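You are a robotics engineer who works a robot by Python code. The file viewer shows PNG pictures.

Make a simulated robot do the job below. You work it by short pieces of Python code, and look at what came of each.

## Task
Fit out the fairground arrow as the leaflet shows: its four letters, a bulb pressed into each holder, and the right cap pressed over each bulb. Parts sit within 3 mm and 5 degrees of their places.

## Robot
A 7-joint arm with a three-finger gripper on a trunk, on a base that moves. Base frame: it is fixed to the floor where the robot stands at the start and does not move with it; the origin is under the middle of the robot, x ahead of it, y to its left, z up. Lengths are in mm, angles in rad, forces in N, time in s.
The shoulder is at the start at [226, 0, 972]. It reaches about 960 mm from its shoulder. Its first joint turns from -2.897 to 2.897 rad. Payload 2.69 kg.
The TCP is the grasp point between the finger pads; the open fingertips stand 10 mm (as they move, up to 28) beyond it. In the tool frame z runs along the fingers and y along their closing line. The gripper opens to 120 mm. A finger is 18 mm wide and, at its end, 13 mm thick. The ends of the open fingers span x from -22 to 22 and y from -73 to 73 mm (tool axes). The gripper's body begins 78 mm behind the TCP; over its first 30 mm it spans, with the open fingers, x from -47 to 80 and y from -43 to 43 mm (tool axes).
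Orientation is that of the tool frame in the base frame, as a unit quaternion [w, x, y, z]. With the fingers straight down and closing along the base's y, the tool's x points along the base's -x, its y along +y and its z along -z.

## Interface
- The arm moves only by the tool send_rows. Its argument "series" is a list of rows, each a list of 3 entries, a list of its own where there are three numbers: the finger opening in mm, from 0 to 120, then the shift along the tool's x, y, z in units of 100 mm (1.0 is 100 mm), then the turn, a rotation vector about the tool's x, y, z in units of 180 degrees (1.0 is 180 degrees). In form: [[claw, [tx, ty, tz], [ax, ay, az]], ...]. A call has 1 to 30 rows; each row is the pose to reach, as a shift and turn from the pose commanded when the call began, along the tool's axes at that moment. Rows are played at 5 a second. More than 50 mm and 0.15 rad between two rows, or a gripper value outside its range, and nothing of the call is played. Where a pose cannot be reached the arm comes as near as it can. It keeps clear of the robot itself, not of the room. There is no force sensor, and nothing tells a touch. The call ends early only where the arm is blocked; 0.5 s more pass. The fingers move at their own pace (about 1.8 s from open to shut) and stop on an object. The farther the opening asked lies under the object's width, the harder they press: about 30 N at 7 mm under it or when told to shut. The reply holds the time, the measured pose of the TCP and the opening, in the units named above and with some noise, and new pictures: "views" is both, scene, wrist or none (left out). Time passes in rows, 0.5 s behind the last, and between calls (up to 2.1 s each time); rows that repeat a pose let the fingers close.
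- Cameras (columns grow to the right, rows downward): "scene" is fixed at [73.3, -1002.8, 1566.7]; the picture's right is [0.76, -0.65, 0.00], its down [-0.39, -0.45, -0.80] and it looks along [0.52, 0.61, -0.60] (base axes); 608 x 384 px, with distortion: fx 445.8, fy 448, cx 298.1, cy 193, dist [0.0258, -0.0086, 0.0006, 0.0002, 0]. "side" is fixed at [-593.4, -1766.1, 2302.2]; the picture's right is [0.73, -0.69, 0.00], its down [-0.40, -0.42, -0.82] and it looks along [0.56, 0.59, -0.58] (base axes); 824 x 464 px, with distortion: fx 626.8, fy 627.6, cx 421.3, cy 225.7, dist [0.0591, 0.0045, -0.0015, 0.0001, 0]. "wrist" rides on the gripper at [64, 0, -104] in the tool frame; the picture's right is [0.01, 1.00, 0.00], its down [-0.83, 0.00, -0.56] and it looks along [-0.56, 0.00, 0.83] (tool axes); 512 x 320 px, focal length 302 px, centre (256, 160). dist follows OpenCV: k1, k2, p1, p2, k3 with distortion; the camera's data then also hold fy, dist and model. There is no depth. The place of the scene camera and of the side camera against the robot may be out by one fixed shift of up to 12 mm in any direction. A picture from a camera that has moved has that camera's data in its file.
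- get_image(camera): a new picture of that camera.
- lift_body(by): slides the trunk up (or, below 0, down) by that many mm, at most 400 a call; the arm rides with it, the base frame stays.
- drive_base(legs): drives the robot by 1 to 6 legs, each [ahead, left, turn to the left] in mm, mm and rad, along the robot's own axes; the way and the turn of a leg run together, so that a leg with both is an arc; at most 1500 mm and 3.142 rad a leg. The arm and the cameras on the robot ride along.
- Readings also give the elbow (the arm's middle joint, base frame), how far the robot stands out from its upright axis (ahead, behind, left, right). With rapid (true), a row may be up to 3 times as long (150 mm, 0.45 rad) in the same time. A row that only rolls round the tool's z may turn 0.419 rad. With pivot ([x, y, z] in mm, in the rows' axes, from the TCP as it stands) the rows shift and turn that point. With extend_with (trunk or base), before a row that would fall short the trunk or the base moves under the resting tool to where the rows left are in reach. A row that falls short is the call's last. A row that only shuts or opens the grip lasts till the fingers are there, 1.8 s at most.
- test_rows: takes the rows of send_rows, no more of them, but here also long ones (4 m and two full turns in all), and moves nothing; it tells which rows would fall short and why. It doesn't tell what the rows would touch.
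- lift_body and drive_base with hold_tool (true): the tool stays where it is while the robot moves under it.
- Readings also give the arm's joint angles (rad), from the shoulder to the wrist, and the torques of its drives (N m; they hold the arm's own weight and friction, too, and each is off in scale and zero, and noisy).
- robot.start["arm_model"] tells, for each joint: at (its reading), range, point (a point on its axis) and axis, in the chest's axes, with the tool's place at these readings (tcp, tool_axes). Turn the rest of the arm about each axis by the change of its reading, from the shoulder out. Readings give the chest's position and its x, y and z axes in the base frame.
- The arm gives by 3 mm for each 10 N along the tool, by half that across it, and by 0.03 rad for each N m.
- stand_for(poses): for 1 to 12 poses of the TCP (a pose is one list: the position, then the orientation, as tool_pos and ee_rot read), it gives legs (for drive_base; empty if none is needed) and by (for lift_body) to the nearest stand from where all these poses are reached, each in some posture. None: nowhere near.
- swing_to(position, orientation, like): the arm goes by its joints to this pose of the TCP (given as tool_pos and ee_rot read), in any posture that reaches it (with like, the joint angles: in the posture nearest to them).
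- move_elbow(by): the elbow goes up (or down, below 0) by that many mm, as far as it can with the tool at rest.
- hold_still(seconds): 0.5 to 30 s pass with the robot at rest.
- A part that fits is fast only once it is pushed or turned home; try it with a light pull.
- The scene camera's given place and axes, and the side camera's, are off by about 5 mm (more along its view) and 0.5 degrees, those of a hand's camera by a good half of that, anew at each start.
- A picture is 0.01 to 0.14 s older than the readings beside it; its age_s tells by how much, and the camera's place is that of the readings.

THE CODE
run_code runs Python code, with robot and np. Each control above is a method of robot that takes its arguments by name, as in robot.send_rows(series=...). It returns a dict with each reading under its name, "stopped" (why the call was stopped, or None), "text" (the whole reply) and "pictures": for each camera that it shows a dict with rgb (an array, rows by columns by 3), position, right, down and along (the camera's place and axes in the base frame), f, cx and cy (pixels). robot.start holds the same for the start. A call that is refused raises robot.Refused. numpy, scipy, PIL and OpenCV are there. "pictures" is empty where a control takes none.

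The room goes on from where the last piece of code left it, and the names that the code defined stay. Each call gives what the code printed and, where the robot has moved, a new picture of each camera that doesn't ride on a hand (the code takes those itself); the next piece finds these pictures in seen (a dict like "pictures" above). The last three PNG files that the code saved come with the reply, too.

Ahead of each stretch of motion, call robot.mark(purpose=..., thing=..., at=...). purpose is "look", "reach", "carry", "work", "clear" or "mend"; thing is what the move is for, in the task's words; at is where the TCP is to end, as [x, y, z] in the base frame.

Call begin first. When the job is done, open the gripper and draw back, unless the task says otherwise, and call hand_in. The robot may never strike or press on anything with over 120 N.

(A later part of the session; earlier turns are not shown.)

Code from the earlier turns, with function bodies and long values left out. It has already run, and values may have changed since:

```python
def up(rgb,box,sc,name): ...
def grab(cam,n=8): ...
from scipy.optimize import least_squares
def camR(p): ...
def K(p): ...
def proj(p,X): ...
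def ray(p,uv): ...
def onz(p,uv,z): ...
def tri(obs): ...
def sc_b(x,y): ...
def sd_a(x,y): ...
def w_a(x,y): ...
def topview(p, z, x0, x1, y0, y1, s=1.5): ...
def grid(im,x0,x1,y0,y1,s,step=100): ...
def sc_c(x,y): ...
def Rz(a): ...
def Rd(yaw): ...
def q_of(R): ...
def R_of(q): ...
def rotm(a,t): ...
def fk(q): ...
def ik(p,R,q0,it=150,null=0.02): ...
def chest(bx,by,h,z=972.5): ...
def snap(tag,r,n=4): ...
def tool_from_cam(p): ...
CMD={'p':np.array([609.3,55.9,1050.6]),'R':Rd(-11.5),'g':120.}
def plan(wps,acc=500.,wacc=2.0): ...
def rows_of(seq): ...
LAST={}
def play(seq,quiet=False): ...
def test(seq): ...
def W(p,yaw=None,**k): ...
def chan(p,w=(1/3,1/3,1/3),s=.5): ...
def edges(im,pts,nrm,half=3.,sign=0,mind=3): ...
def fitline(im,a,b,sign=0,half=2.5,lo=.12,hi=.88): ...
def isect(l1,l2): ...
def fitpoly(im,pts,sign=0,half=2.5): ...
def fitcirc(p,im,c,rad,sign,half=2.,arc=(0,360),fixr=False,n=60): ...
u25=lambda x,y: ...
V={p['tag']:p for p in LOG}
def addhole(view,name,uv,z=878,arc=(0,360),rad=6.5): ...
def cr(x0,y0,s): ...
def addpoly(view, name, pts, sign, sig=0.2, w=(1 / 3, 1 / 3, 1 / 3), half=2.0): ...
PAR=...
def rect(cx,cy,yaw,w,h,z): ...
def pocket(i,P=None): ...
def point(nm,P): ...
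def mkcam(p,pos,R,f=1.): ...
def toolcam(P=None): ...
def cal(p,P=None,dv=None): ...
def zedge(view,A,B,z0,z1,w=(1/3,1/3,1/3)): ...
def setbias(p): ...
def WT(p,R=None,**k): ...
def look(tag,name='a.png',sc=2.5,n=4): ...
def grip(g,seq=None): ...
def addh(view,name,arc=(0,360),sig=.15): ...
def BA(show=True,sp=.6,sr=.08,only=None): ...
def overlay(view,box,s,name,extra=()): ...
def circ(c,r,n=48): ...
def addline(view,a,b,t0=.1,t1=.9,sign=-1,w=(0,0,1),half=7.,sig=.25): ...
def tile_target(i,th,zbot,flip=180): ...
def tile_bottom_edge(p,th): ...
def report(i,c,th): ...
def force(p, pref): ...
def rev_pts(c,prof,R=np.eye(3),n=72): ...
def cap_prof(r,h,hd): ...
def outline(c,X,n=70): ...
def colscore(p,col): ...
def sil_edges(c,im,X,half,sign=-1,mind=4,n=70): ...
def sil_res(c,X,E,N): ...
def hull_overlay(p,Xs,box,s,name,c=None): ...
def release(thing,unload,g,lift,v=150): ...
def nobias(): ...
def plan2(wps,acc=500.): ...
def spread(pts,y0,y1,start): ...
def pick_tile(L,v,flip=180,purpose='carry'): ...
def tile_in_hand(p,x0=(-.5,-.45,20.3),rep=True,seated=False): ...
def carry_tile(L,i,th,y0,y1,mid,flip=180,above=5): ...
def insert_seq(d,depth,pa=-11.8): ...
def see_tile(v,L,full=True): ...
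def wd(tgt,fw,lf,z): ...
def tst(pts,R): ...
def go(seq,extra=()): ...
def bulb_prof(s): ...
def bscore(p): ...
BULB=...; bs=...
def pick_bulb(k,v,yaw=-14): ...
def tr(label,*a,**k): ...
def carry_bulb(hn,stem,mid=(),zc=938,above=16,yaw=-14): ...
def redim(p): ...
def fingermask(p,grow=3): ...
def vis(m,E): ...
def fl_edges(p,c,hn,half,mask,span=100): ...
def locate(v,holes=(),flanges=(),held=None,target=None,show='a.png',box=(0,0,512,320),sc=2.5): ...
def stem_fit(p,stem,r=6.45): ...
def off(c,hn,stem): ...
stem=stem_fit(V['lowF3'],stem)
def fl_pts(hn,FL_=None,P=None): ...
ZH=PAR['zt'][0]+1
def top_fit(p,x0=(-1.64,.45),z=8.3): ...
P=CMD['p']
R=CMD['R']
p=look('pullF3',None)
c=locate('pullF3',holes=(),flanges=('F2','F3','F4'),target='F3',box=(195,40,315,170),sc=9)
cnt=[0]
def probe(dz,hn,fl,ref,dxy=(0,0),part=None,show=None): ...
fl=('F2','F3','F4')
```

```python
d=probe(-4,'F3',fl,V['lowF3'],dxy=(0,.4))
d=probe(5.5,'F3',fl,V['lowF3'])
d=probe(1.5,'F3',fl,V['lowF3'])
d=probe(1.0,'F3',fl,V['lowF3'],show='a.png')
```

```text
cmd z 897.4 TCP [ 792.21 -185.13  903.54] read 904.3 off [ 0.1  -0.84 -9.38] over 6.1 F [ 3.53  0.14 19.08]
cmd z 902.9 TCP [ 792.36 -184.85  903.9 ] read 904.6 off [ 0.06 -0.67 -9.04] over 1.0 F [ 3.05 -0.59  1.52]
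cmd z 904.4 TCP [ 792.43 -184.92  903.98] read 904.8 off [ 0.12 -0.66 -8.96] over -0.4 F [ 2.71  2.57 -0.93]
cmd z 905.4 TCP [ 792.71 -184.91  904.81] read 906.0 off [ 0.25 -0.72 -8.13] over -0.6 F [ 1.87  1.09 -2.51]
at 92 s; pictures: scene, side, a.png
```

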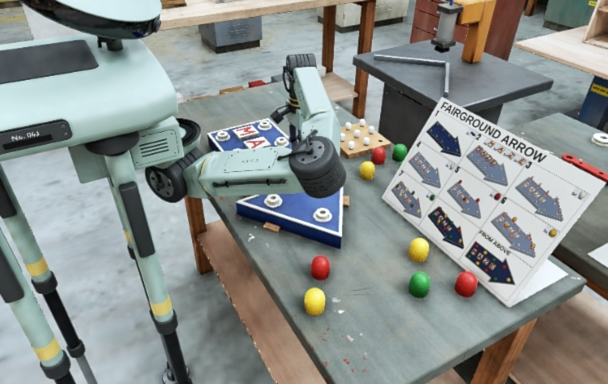

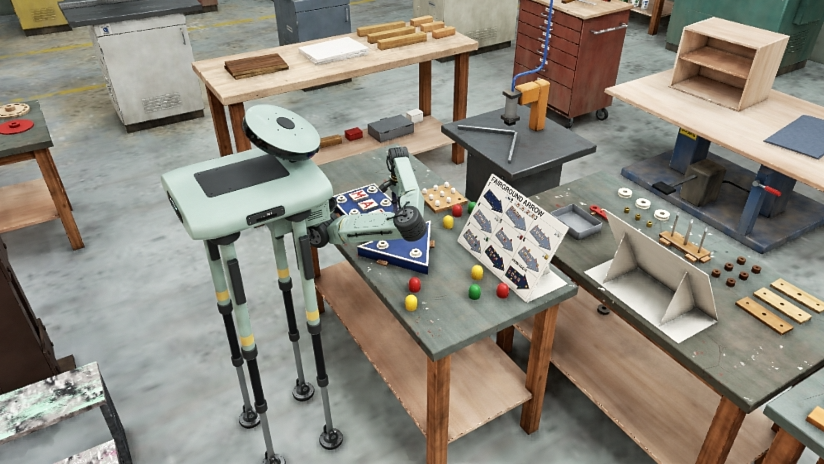

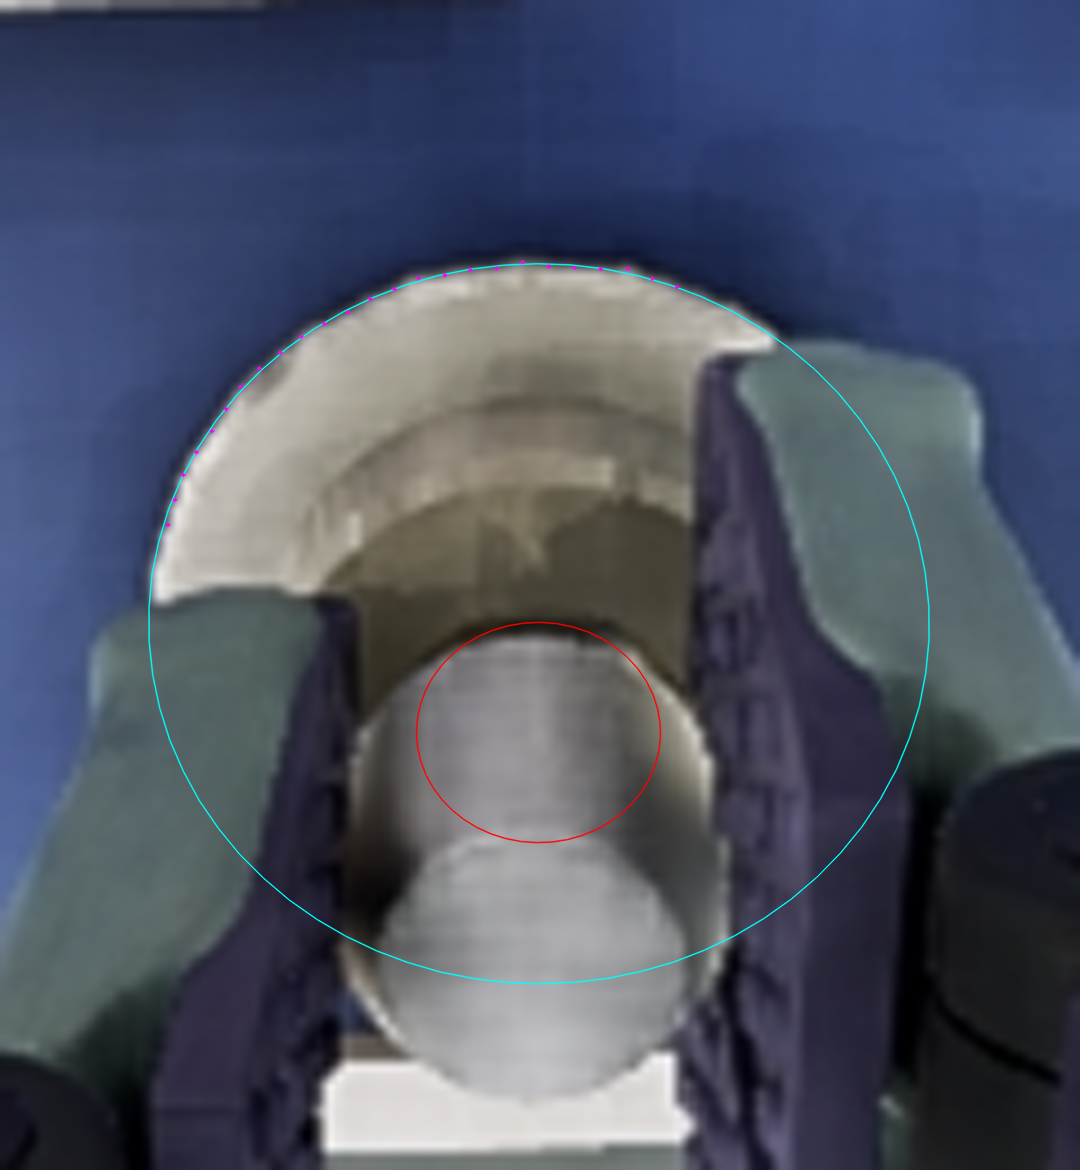

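```python
d=probe(9,'F3',fl,V['lowF3'],dxy=(0.1,.5))
sh=np.array([.3,-.2])-d[:2]
d=probe(-5,'F3',fl,V['lowF3'],dxy=sh)
d=probe(-2.5,'F3',fl,V['lowF3'])
d=probe(-2.0,'F3',fl,V['lowF3'])
d=probe(-2.0,'F3',fl,V['lowF3'],show='a.png')
```

```text
cmd z 914.4 TCP [ 791.95 -184.18  914.85] read 915.5 off [-0.55 -0.    1.9 ] over 0.4 F [-1.3  -0.08 -0.54]
cmd z 909.4 TCP [ 793.48 -185.17  909.5 ] read 910.2 off [ 0.93 -0.92 -3.45] over 0.1 F [ 0.3   1.58 -1.35]
cmd z 906.9 TCP [ 793.35 -185.11  906.44] read 906.3 off [ 0.9  -0.92 -6.5 ] over -0.5 F [ 0.06  0.79 -0.74]
cmd z 904.9 TCP [ 792.64 -184.54  904.99] read 905.1 off [ 0.22 -0.38 -7.95] over 0.1 F [ 0.27 -0.66 -0.96]
cmd z 902.9 TCP [ 792.81 -184.72  904.09] read 904.3 off [ 0.4  -0.47 -8.85] over 1.2 F [-2.11  2.27  3.7 ]
at 94 s; pictures: scene, side, a.png
```

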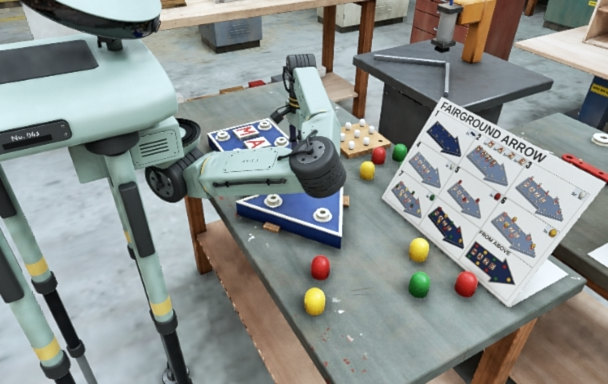

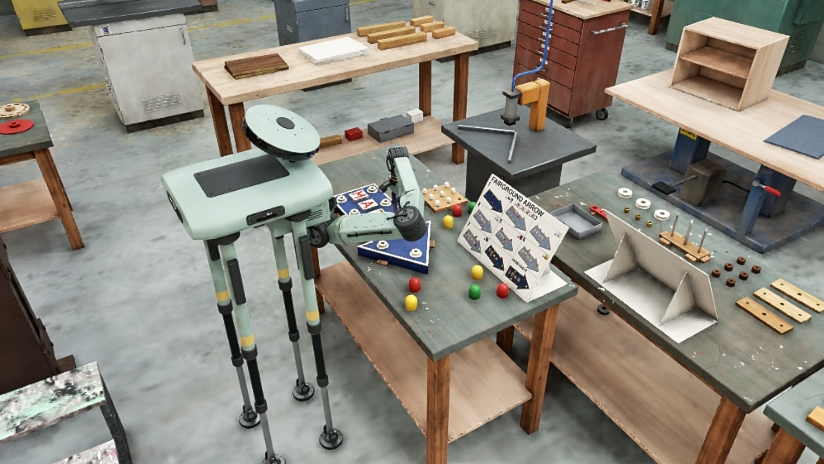

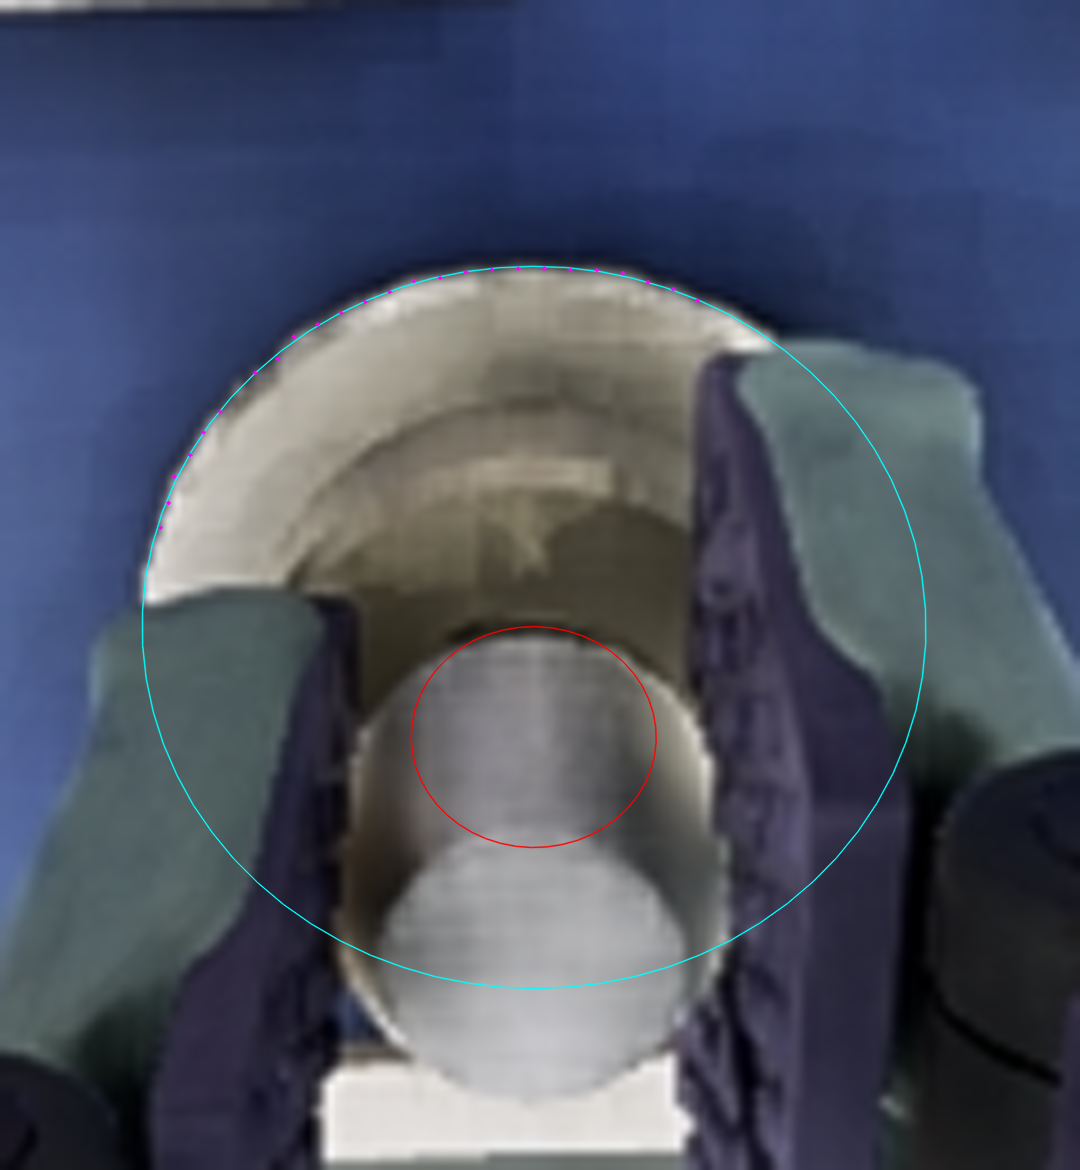

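```python
d=probe(-3.5,'F3',fl,V['lowF3']); top_fit(V[f'pb{cnt[0]}'])
d=probe(-5,'F3',fl,V['lowF3']); top_fit(V[f'pb{cnt[0]}'])
d=probe(-5,'F3',fl,V['lowF3'],show='a.png'); top_fit(V[f'pb{cnt[0]}']); print(LAST['r']['grip_width'])
```

```text
cmd z 899.4 TCP [ 793.   -184.57  904.26] read 904.4 off [ 0.72 -0.31 -8.68] over 4.8 F [-0.37 -0.5  12.97]
top [-1.31  0.38  8.3 ] 7.21 0.12
cmd z 894.4 TCP [ 792.92 -184.51  904.25] read 904.4 off [ 0.73 -0.28 -8.68] over 9.8 F [-0.74 -0.64 24.67]
top [-1.25  0.35  8.3 ] 7.22 0.1
cmd z 889.4 TCP [ 793.39 -184.71  902.66] read 902.3 off [  1.28  -0.46 -10.26] over 13.2 F [-1.07  0.21 32.87]
top [-1.73  0.28  8.3 ] 7.25 0.12
18.3
at 96 s; pictures: scene, side, a.png
```

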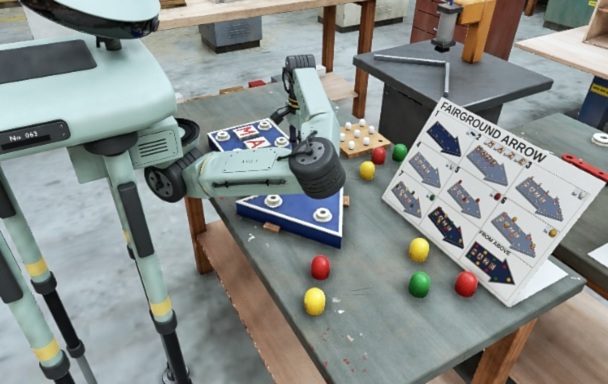

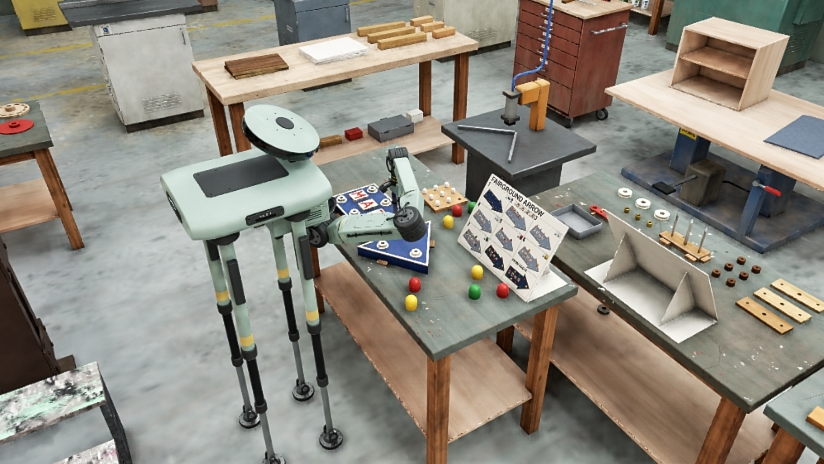

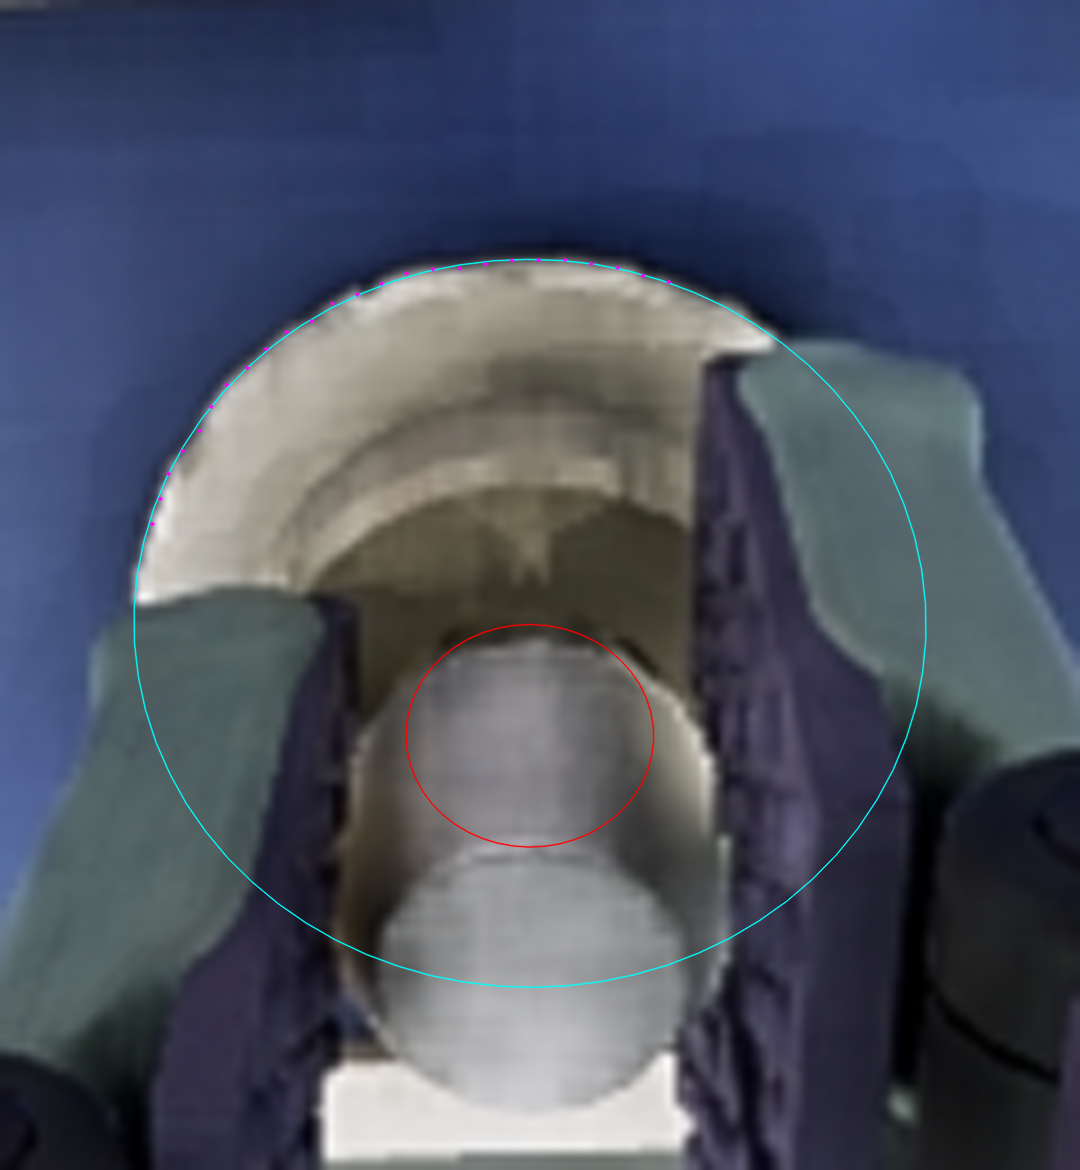

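```python
d=probe(11.5,'F3',fl,V['lowF3'])
d=probe(1.7,'F3',fl,V['lowF3'])
d=probe(1.1,'F3',fl,V['lowF3'],show='a.png'); top_fit(V[f'pb{cnt[0]}'])
```

```text
cmd z 900.9 TCP [ 793.4  -184.75  902.56] read 902.2 off [  1.23  -0.52 -10.37] over 1.6 F [1.23 2.26 6.51]
cmd z 902.6 TCP [ 793.46 -184.71  902.54] read 902.2 off [  1.22  -0.49 -10.39] over -0.1 F [-0.63  0.16  0.86]
cmd z 903.7 TCP [ 793.49 -184.68  902.54] read 902.2 off [  1.19  -0.47 -10.39] over -1.2 F [ 0.03 -0.22 -2.21]
top [-1.79  0.37  8.3 ] 7.28 0.11
at 97 s; pictures: scene, side, a.png
```

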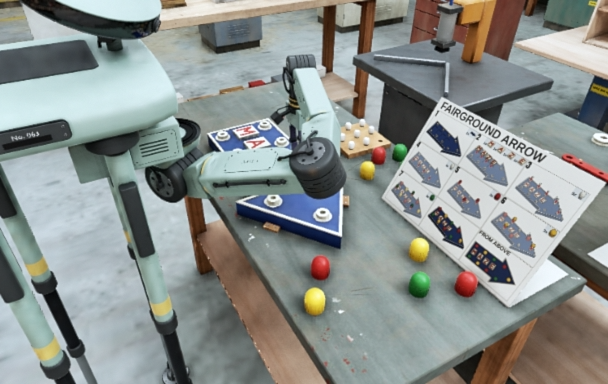

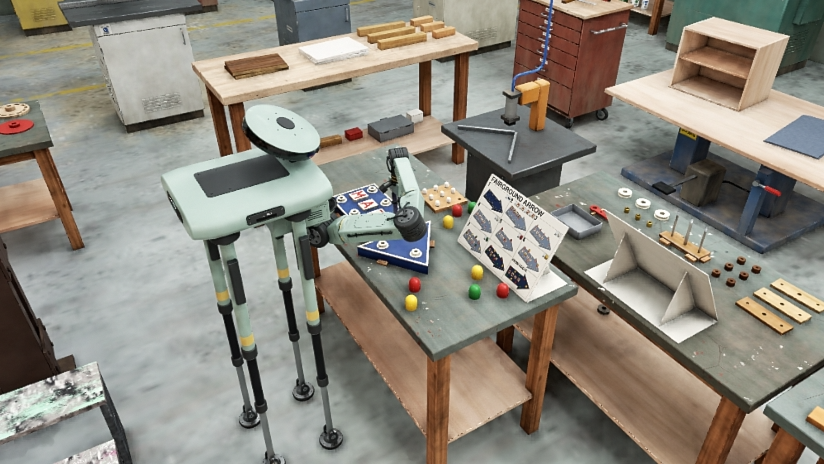

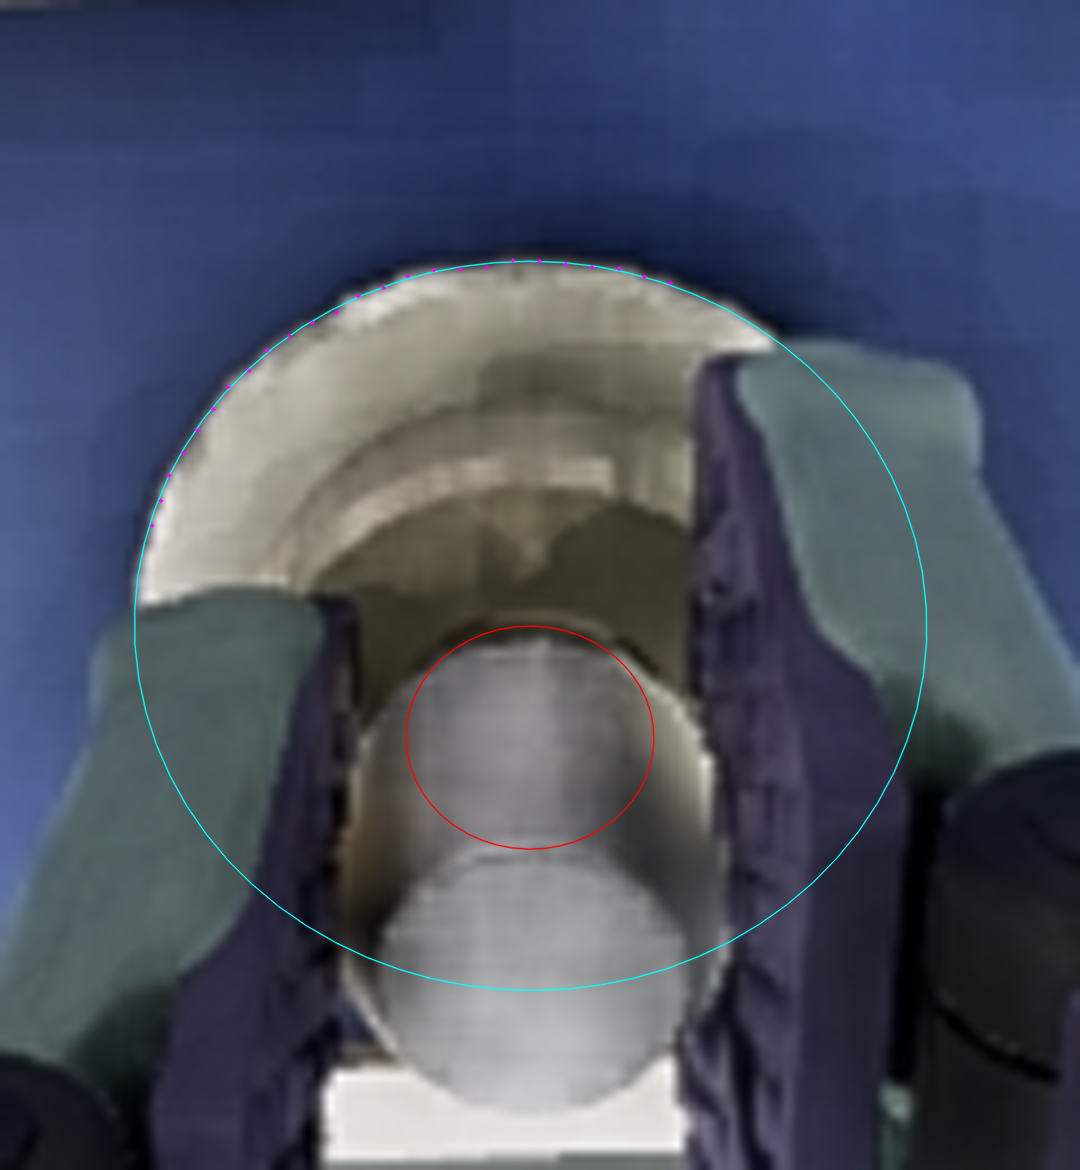

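```python
def release(thing,unload,g,lift,v=150):
    P=CMD['p']+[0,0,unload]; R=CMD['R']
    robot.mark(purpose='clear',thing=thing,at=(P+[0,0,lift]).round(1).tolist())
    seq=([(P,R,CMD['g'])] if abs(unload)>.01 else [])+[(P,R,g)]; old=dict(CMD); CMD.update(p=P,g=g); seq+=plan([W(P+[0,0,lift],v=v)]); CMD.update(old)
    return go(seq)
def reach_bulb(k,mid=(),zc=936,yaw=-14):
    x,y=BULB[k]; nobias(); P=CMD['p']; d=np.r_[np.array([x,y])-P[:2],0]; d/=np.linalg.norm(d)
    robot.mark(purpose='reach',thing='bulb',at=[float(x),float(y),869.5])
    seq=plan([W(m,r=90) for m in mid]+[W([x-d[0]*70,y-d[1]*70,zc-12],yaw,g=38,r=60),W([x,y,902],g=38)])
    r=go(seq,[(np.array([x,y,866.]),Rd(yaw),38)]); p=look('hov'+k,None); return p
def see_bulb(k,show='b.png'):
    v='hov'+k; p=V[v]; m=fingermask(p); dv=np.zeros(3); im=bscore(p); X=rev_pts(np.r_[BULB[k],0],bulb_prof(bs))
    for half in (9,4,2):
        c=cal(p,dv=np.r_[dv,0,0,0]); E,N=sil_edges(c,im,X,half); ok=vis(m,E); E,N=E[ok],N[ok]
        f=least_squares(lambda x:np.r_[sil_res(cal(p,dv=np.r_[x,0,0,0]),X,E,N),x/[3,3,.5]],dv,loss='soft_l1',f_scale=.4); dv=f.x
    PAR['v'+v]=np.r_[dv,0,0,0]; print('bulb',k,'view shift',dv,'res',np.median(abs(f.fun)).round(2),len(E))
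    if show: hull_overlay(p,[X],(130,20,400,190),4,show)
    return np.median(abs(f.fun))<.4 and len(E)>40
release('bulb',0,36,34); p=look('relF3',None); up(p['rgb'],(130,20,400,190),4,'a.png')
p=reach_bulb('b2'); see_bulb('b2')
```

```text
t 98.6 rows 4 pos [793.0, -185.4, 937.9] err [-0.8  -0.81  0.18] [-0.03 -0.23 -0.01] g 35.9 q [ 0.99  1.86 -1.15  2.12 -1.1   1.76 -1.86] tq [-1.15 13.64  8.99 -3.7   0.03 -0.04  0.  ] elb [585.5, -469.6, 1088.7] cz 973.8
t 101.0 rows 9 pos [1107.4, -180.7, 902.2] err [-0.03 -1.86  0.2 ] [-0.11  0.01 -0.36] g 38.2 q [ 0.19  1.81 -1.53  0.72 -1.44  1.78 -2.55] tq [ 0.38 25.58  7.49 -0.51 -0.12 -0.06 -0.02] elb [766.5, -267.1, 1058.1] cz 973.8
bulb b2 view shift [ 0.26 -1.04 -0.15] res 0.11 70
at 101 s; pictures: scene, side, a.png, b.png
```

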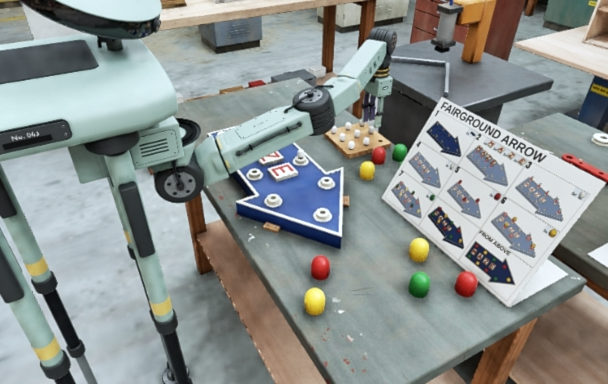

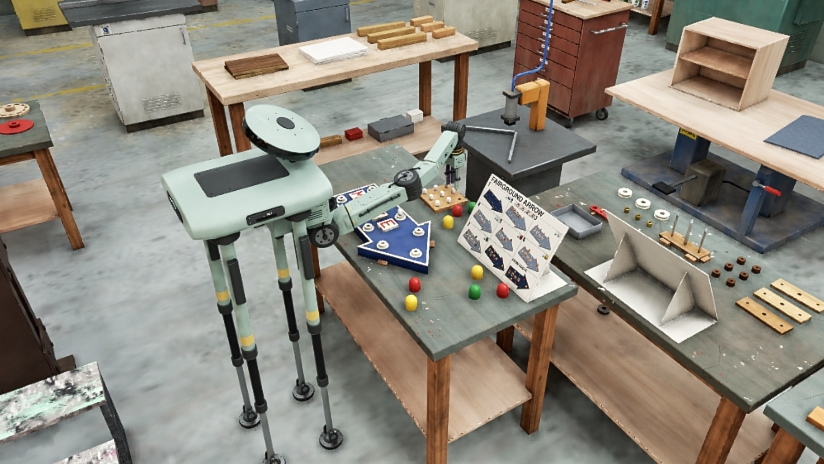

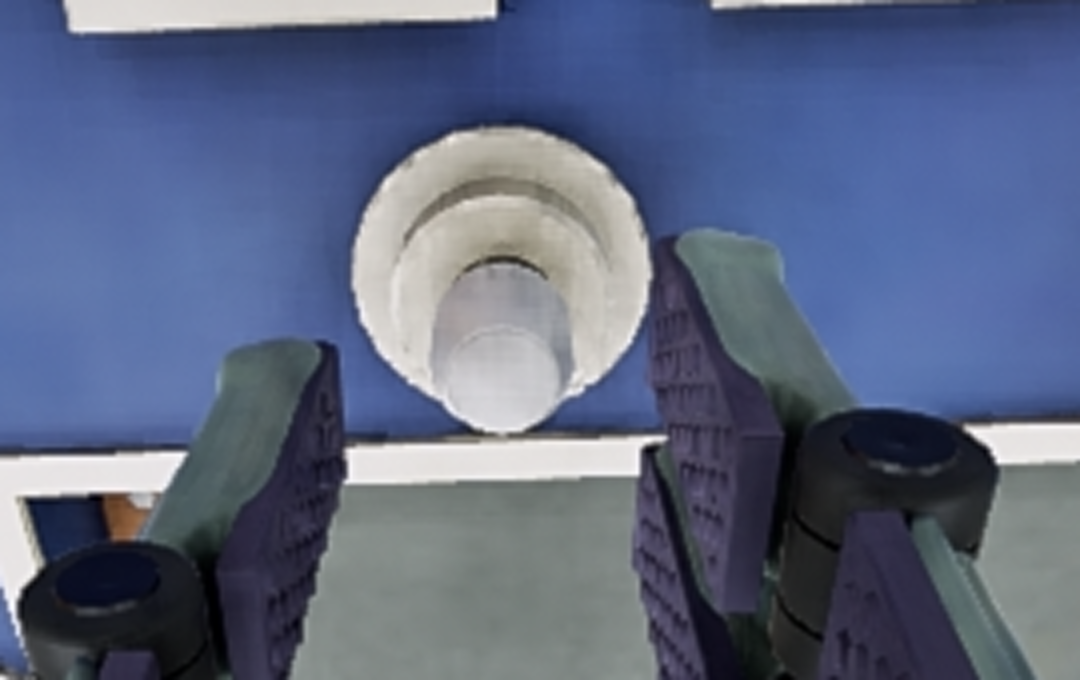

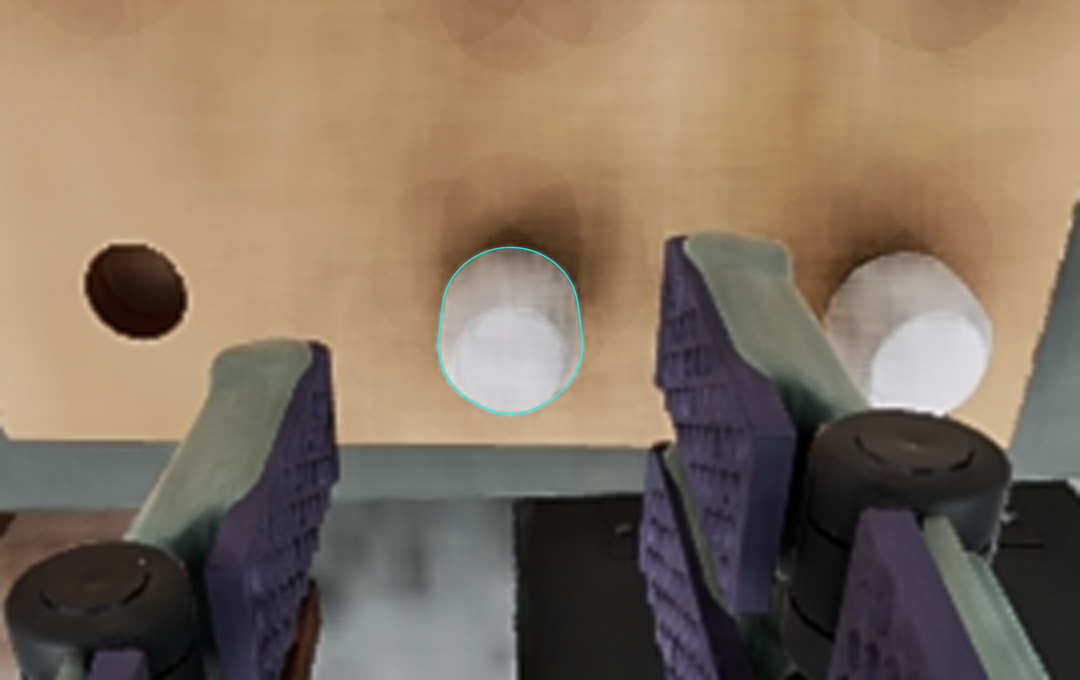

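```python
SC=np.array([.75,.1,0])
def bulb_in_hand(p):
    t=top_fit(p,(-.8,.3)); s=stem_fit(p,[t[0]-.25,t[1]-.4,40.3]); return s,t
NB={'F1':(('F1','F2'),),'F2':(('F1','F2','F3'),),'F3':(('F2','F3','F4'),),'F4':(('F3','F4','T'),),'T':(('T','F4'),),'N1':(('N1','N2','F1','F2'),),'N2':(('N1','N2','N3','F1','F2','F3'),),'N3':(('N2','N3','N4','F2','F3','F4'),),'N4':(('N3','N4','T','F3','F4'),)}
def bulb_hull(s): return rev_pts(np.r_[s[:2],0],[(8,8),(10.3,13),(10.3,25),(6.8,40.5)])
def to_holder(k,hn,mid=(),zc=938,yaw=-14):
    global stem
    pick_bulb(k,'hov'+k); assert 15<LAST['r']['grip_width']<22
    s,t=bulb_in_hand(V['lift'+k]); stem=s+SC
    p=carry_bulb(hn,stem,mid,zc,yaw=yaw); assert 15<LAST['r']['grip_width']<22
    top_fit(p,t[:2]); stem_fit(p,s)
    c=locate('low'+hn,flanges=NB[hn][0],target=hn,held=bulb_hull(stem),show='b.png'); setbias(p); return off(c,hn,stem)
d=to_holder('b2','F2')
```

```text
true TCP [1106.72 -180.63  903.52] bias [-0.71 -1.78  1.52] [-0.19  0.08 -0.32]
t 102.9 rows 4 pos [1108.4, -175.8, 868.6] err [0.27 1.26 0.62] [ 0.11 -0.3   0.01] g 18.3 q [ 0.23  1.76 -1.54  0.81 -1.45  1.72 -2.51] tq [-0.16 25.12  7.96 -0.65  0.03  0.01 -0.04] elb [765.3, -280.4, 1044.3] cz 973.8
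t 104.2 rows 4 pos [1107.8, -177.1, 907.3] err [-0.33 -0.04  1.32] [ 0.11 -0.3   0.01] g 18.3 q [ 0.2   1.81 -1.52  0.73 -1.44  1.78 -2.55] tq [ 0.   25.6   6.72 -0.78 -0.15  0.05 -0.02] elb [766.1, -265.4, 1062.9] cz 973.8
top [0.13 0.63 8.3 ] 7.52 0.15
stem [-0.29 -0.06 40.3 ] res 0.2 0.85
t 106.4 rows 9 pos [817.4, -66.2, 929.7] err [-1.87  0.86  0.75] [ 0.21 -0.14 -0.01] g 18.3 q [ 0.65  1.91 -1.25  2.02 -1.12  1.7  -1.64] tq [-0.49 13.67  9.45 -4.14  0.04  0.05 -0.07] elb [674.3, -398.2, 1102.2] cz 973.7
top [0.17 0.59 8.3 ] 7.51 0.16
stem [ 0.01 -0.45 40.3 ] res 0.16 0.675
view shift [-0.42  0.64  0.33  0.06 -0.01 -0.08] {'F1': (49, np.float64(0.12)), 'F2': (40, np.float64(0.18)), 'F3': (49, np.float64(0.12))} []
true TCP [817.57 -67.35 930.12] bias [-1.7  -0.29  1.18] [ 0.13 -0.11 -0.39]
offset from F2 [-1.81  0.11 17.18]
at 106 s; pictures: scene, side, a.png, b.png
```

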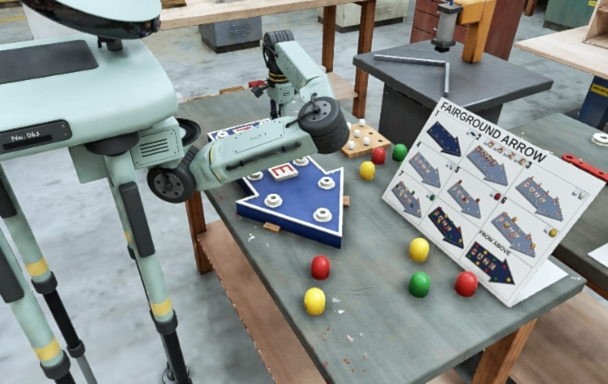

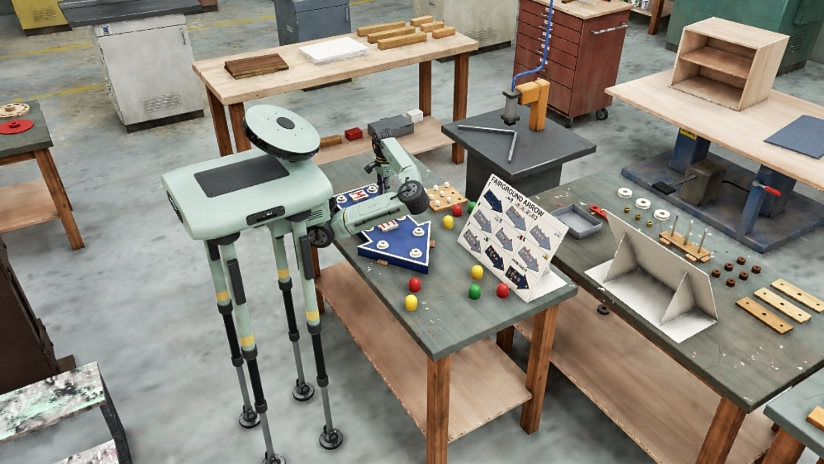

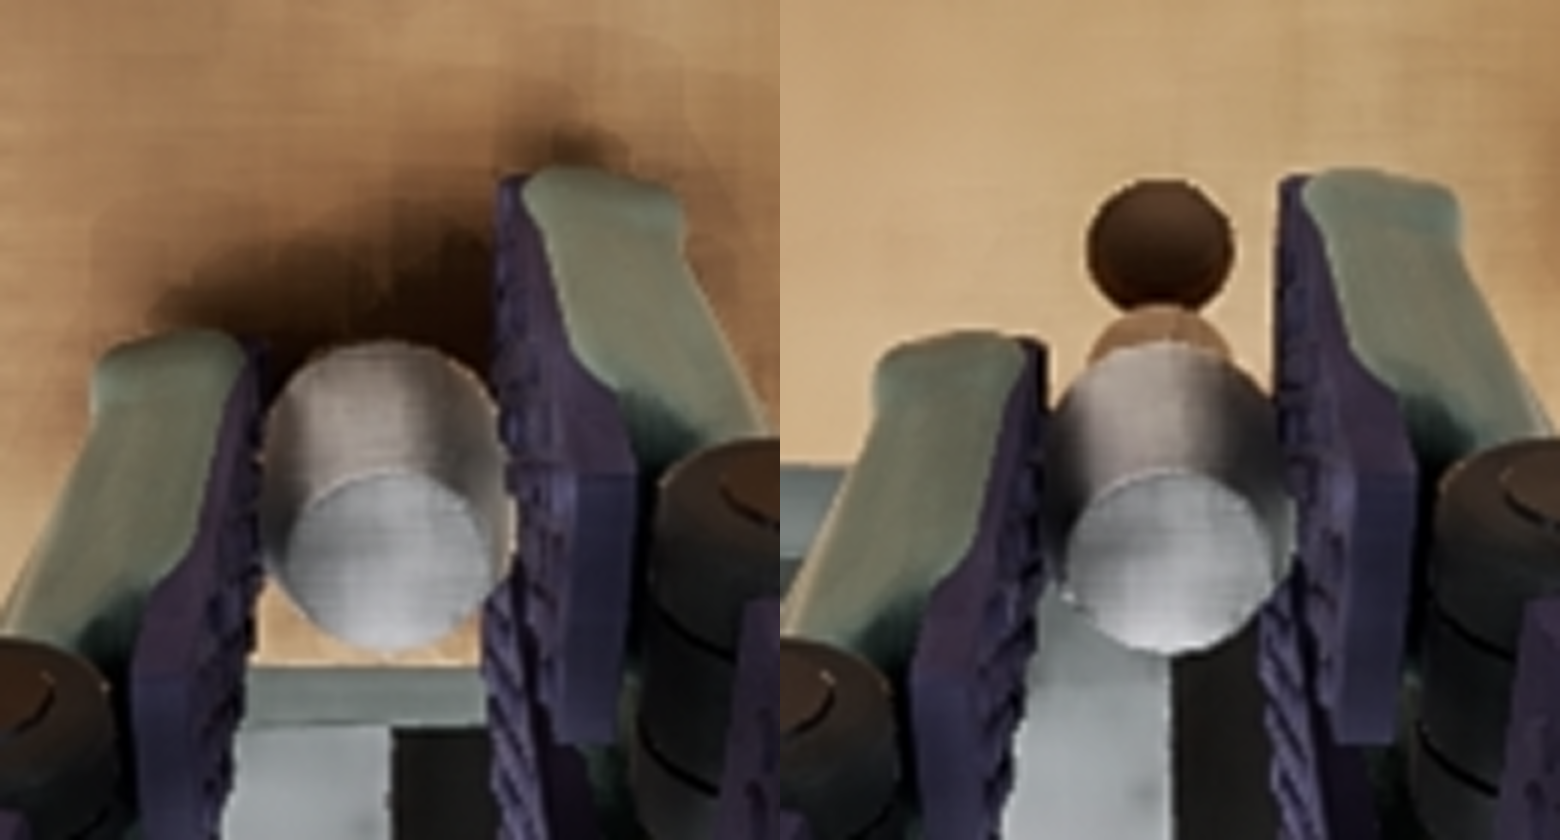

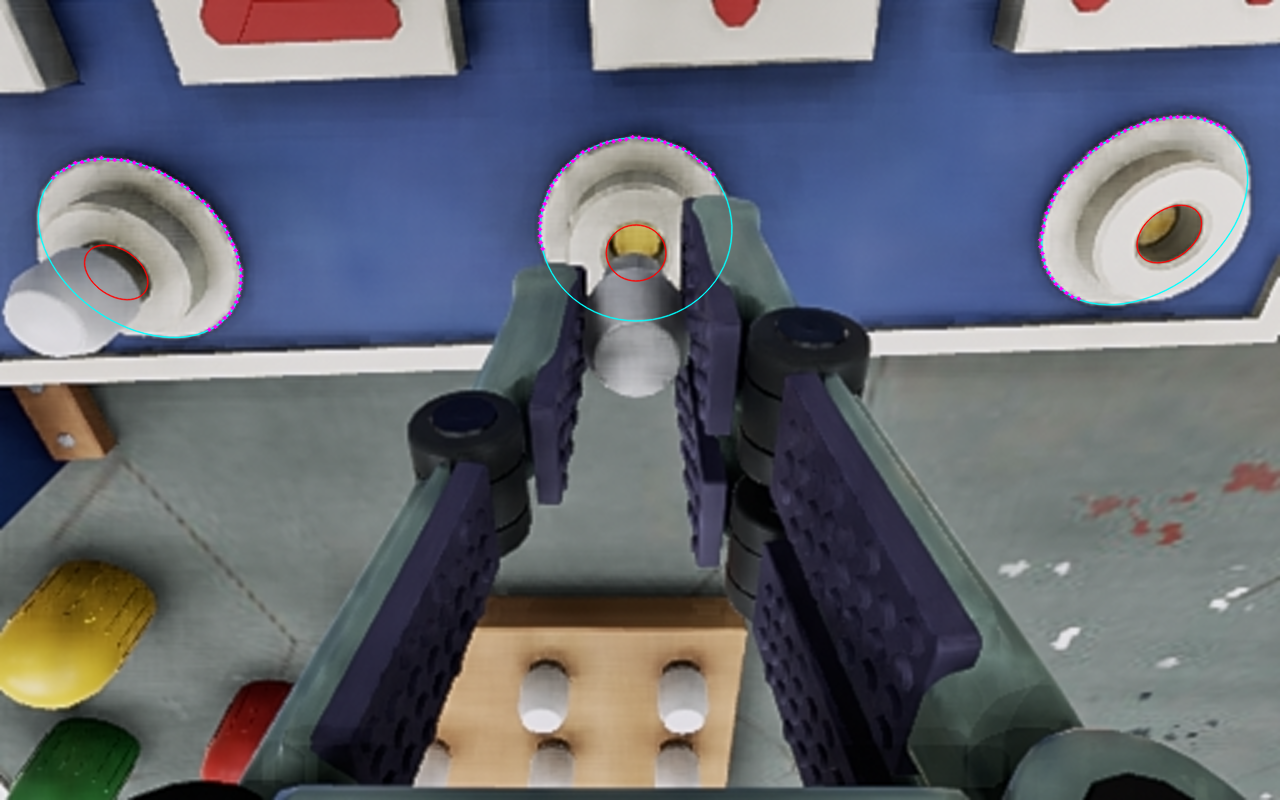

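```python
def qloc(t,hn,held,show=None,box=(195,40,315,170),sc=7):
    import io,contextlib
    with contextlib.redirect_stdout(io.StringIO()): return locate(t,flanges=NB[hn][0],target=hn,show=show,box=box,sc=sc,held=held)
def press_bulb(hn,d,over=8.):
    P=CMD['p']; sh=np.r_[-d[:2],0]; R=CMD['R']; ref=V['low'+hn]
    robot.mark(purpose='work',thing='bulb',at=(P+sh-[0,0,d[2]+8.7]).round(1).tolist())
    seq=[(P+sh+[0,0,-z],R,0) for z in (4,d[2]-4,d[2]+2,d[2]+8,d[2]+8.7+over*.6,d[2]+8.7+over)]
    r=go(seq); p=look('pr'+hn,None); c=qloc('pr'+hn,hn,bulb_hull(stem),'a.png'); d1=off(c,hn,stem); ov=c['TP'][2]-CMD['p'][2]; F=force(p,ref); print('over',round(ov,1),'F',F)
    if not(-11<d1[2]<-6.8 and F[2]>12): print('CHECK'); return False
    return pull_test(hn,c,ov,ref,bulb_hull(stem))
def pull_test(hn,c,ov,ref,held,pull=1.3):
    P=CMD['p']; R=CMD['R']; up_=ov+pull
    r=play([(P+[0,0,up_-2.2],R,CMD['g']),(P+[0,0,up_],R,CMD['g'])],quiet=True); p=look('pull'+hn,None); c2=qloc('pull'+hn,hn,held)
    mv=c2['TP']-c['TP']; print('pull: moved',mv,'over',round(c2['TP'][2]-CMD['p'][2],2),'F',force(p,ref),'g',r['grip_width']); return abs(mv[2])<.45
stem=np.array([.45,.15,40.3]); d=off(cal(V['lowF2']),'F2',stem)
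ok=press_bulb('F2',d); print(ok)
```

```text
offset from F2 [-1.78  0.21 17.18]
t 107.8 rows 6 pos [818.1, -67.8, 905.3] err [-2.95 -0.53 10.23] [ 0.31 -0.27 -0.01] g 18.3 q [ 0.65  1.88 -1.29  2.05 -1.17  1.66 -1.64] tq [-0.79  9.63  1.34 -0.96 -0.94 -1.35  0.02] elb [679.5, -397.8, 1090.2] cz 975.1
offset from F2 [-0.41  0.33 -7.13]
over 10.7 F [-3.21 -2.34 24.98]
pull: moved [ 0.19 -0.05 -0.05] over -1.35 F [-6.84 -2.28 -5.1 ] g 18.3
True
at 108 s; pictures: scene, side, a.png
```

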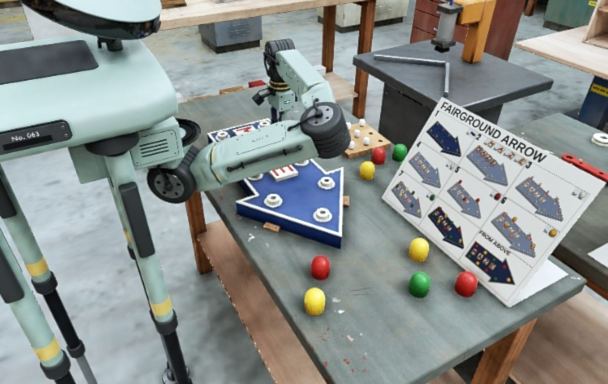

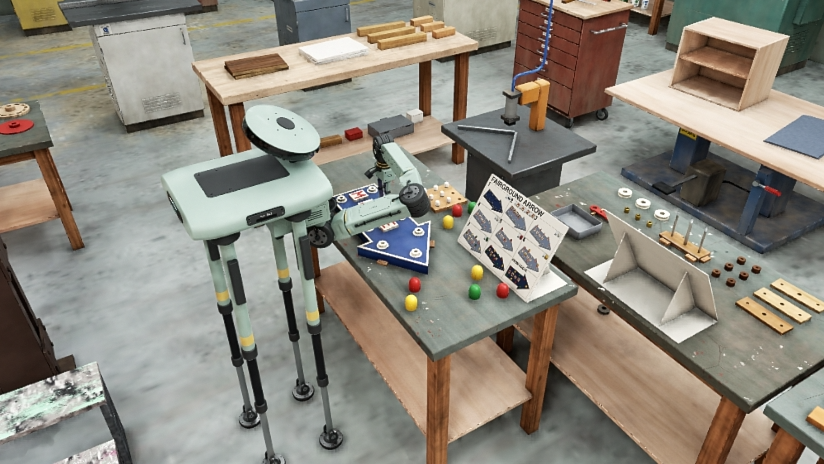

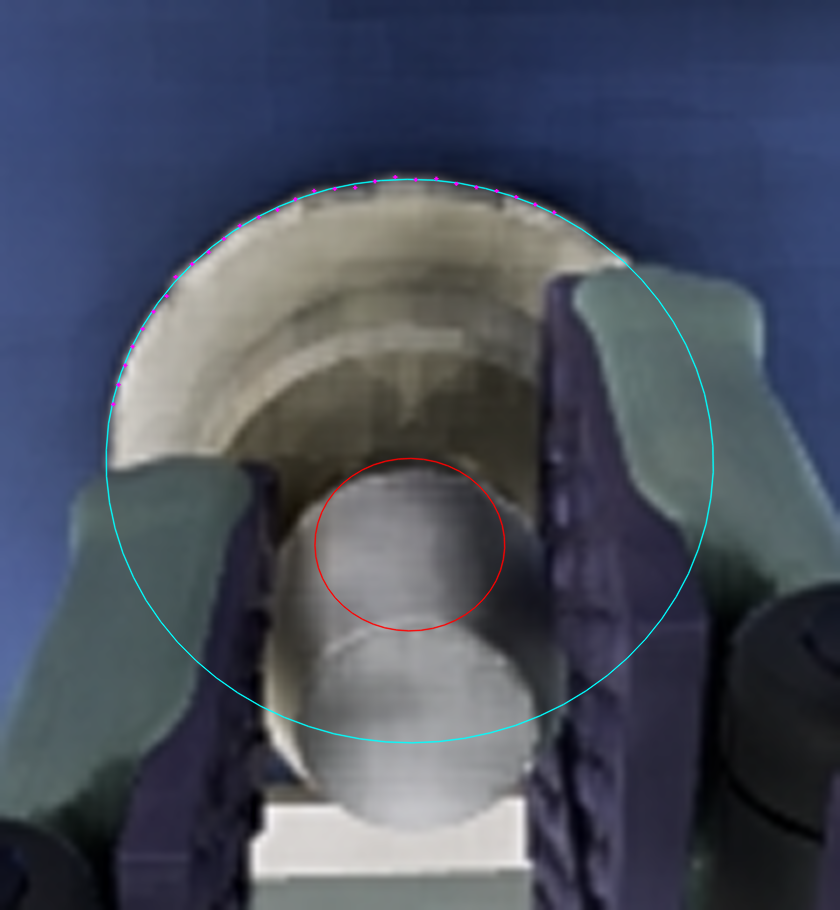

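```python
def bulb_in_hand(k):
    p=V['lift'+k]; t=top_fit(p,(-.3,.4)); s=stem_fit(p,[t[0]-.25,t[1]-.4,40.3])
    e=.6*np.r_[t[:2]+[.52,-.32],40.3]+.4*(s+SC); dz=.75*(V['grip'+k]['tp'][2]-867.2); e+=[-.45*dz,0,dz]; print('stem estimate',e); return e,t
def to_holder(k,hn,mid=(),zc=938,yaw=-14):
    global stem
    pick_bulb(k,'hov'+k); assert 15<LAST['r']['grip_width']<22
    stem,t=bulb_in_hand(k)
    p=carry_bulb(hn,stem,mid,zc,yaw=yaw); assert 15<LAST['r']['grip_width']<22
    t2=top_fit(p,t[:2]); assert np.abs(t2-t).max()<.8
    c=locate('low'+hn,flanges=NB[hn][0],target=hn,held=bulb_hull(stem),show='b.png'); setbias(p); return off(c,hn,stem)
release('bulb',0,36,32); p=look('relF2',None); up(p['rgb'],(0,20,512,190),3,'c.png')
p=reach_bulb('b1')
if see_bulb('b1',None): d=to_holder('b1','F1')
```

```text
t 110.0 rows 4 pos [820.7, -66.5, 939.0] err [-0.35  0.77 -0.11] [-0.01 -0.11 -0.14] g 36.0 q [ 0.64  1.92 -1.23  2.   -1.11  1.72 -1.65] tq [-0.89 14.26  9.21 -4.03 -0.06  0.07 -0.07] elb [679.2, -394.7, 1106.6] cz 974.0
t 112.4 rows 9 pos [1121.8, -127.8, 901.4] err [ 0.38 -2.16 -0.6 ] [-0.11  0.01 -0.25] g 37.7 q [ 0.02  1.81 -1.56  0.55 -1.46  1.78 -2.56] tq [ 0.34 26.82  5.57 -0.6  -0.15 -0.11  0.04] elb [778.8, -210.5, 1059.0] cz 974.0
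bulb b1 view shift [-0.76  0.31 -0.08] res 0.13 69
true TCP [1121.42 -128.9   901.98] bias [ 0.   -3.27 -0.02] [-0.21 -0.   -0.41]
t 114.3 rows 4 pos [1121.0, -124.6, 871.0] err [-0.42 -2.23  1.48] [ 0.26  0.06 -0.08] g 19.1 q [ 0.07  1.76 -1.56  0.65 -1.45  1.73 -2.52] tq [-0.1  26.35  6.42 -0.64 -0.02  0.   -0.01] elb [777.6, -225.0, 1047.5] cz 974.0
t 115.6 rows 4 pos [1121.6, -123.2, 907.3] err [ 0.18 -0.83 -0.22] [ 0.26  0.06 -0.08] g 19.1 q [ 0.02  1.81 -1.55  0.54 -1.45  1.78 -2.57] tq [ 0.09 25.84  5.53 -0.58 -0.04 -0.03 -0.01] elb [778.5, -208.1, 1062.2] cz 974.0
top [0.12 0.38 8.3 ] 7.54 0.18
stem [-0.9   0.44 40.3 ] res 0.27 0.975
stem estimate [-0.96  0.25 43.15]
t 118.1 rows 10 pos [842.6, 51.0, 930.5] err [-0.2   0.06 -1.3 ] [ 0.24  0.09 -0.14] g 19.1 q [ 0.29  1.94 -1.35  1.79 -1.16  1.69 -1.52] tq [-0.23 15.76 10.24 -3.99  0.02 -0.01 -0.05] elb [738.1, -290.8, 1108.8] cz 972.1
top [0.24 0.39 8.3 ] 7.48 0.16
view shift [ 1.3   1.34  1.05  0.01 -0.01 -0.23] {'F1': (40, np.float64(0.2)), 'F2': (49, np.float64(0.13))} []
true TCP [843.61  51.31 931.22] bias [ 0.81  0.37 -0.58] [ 0.04 -0.07 -0.6 ]
offset from F1 [ 0.67  0.69 15.42]
at 118 s; pictures: scene, side, c.png, a.png, b.png
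```

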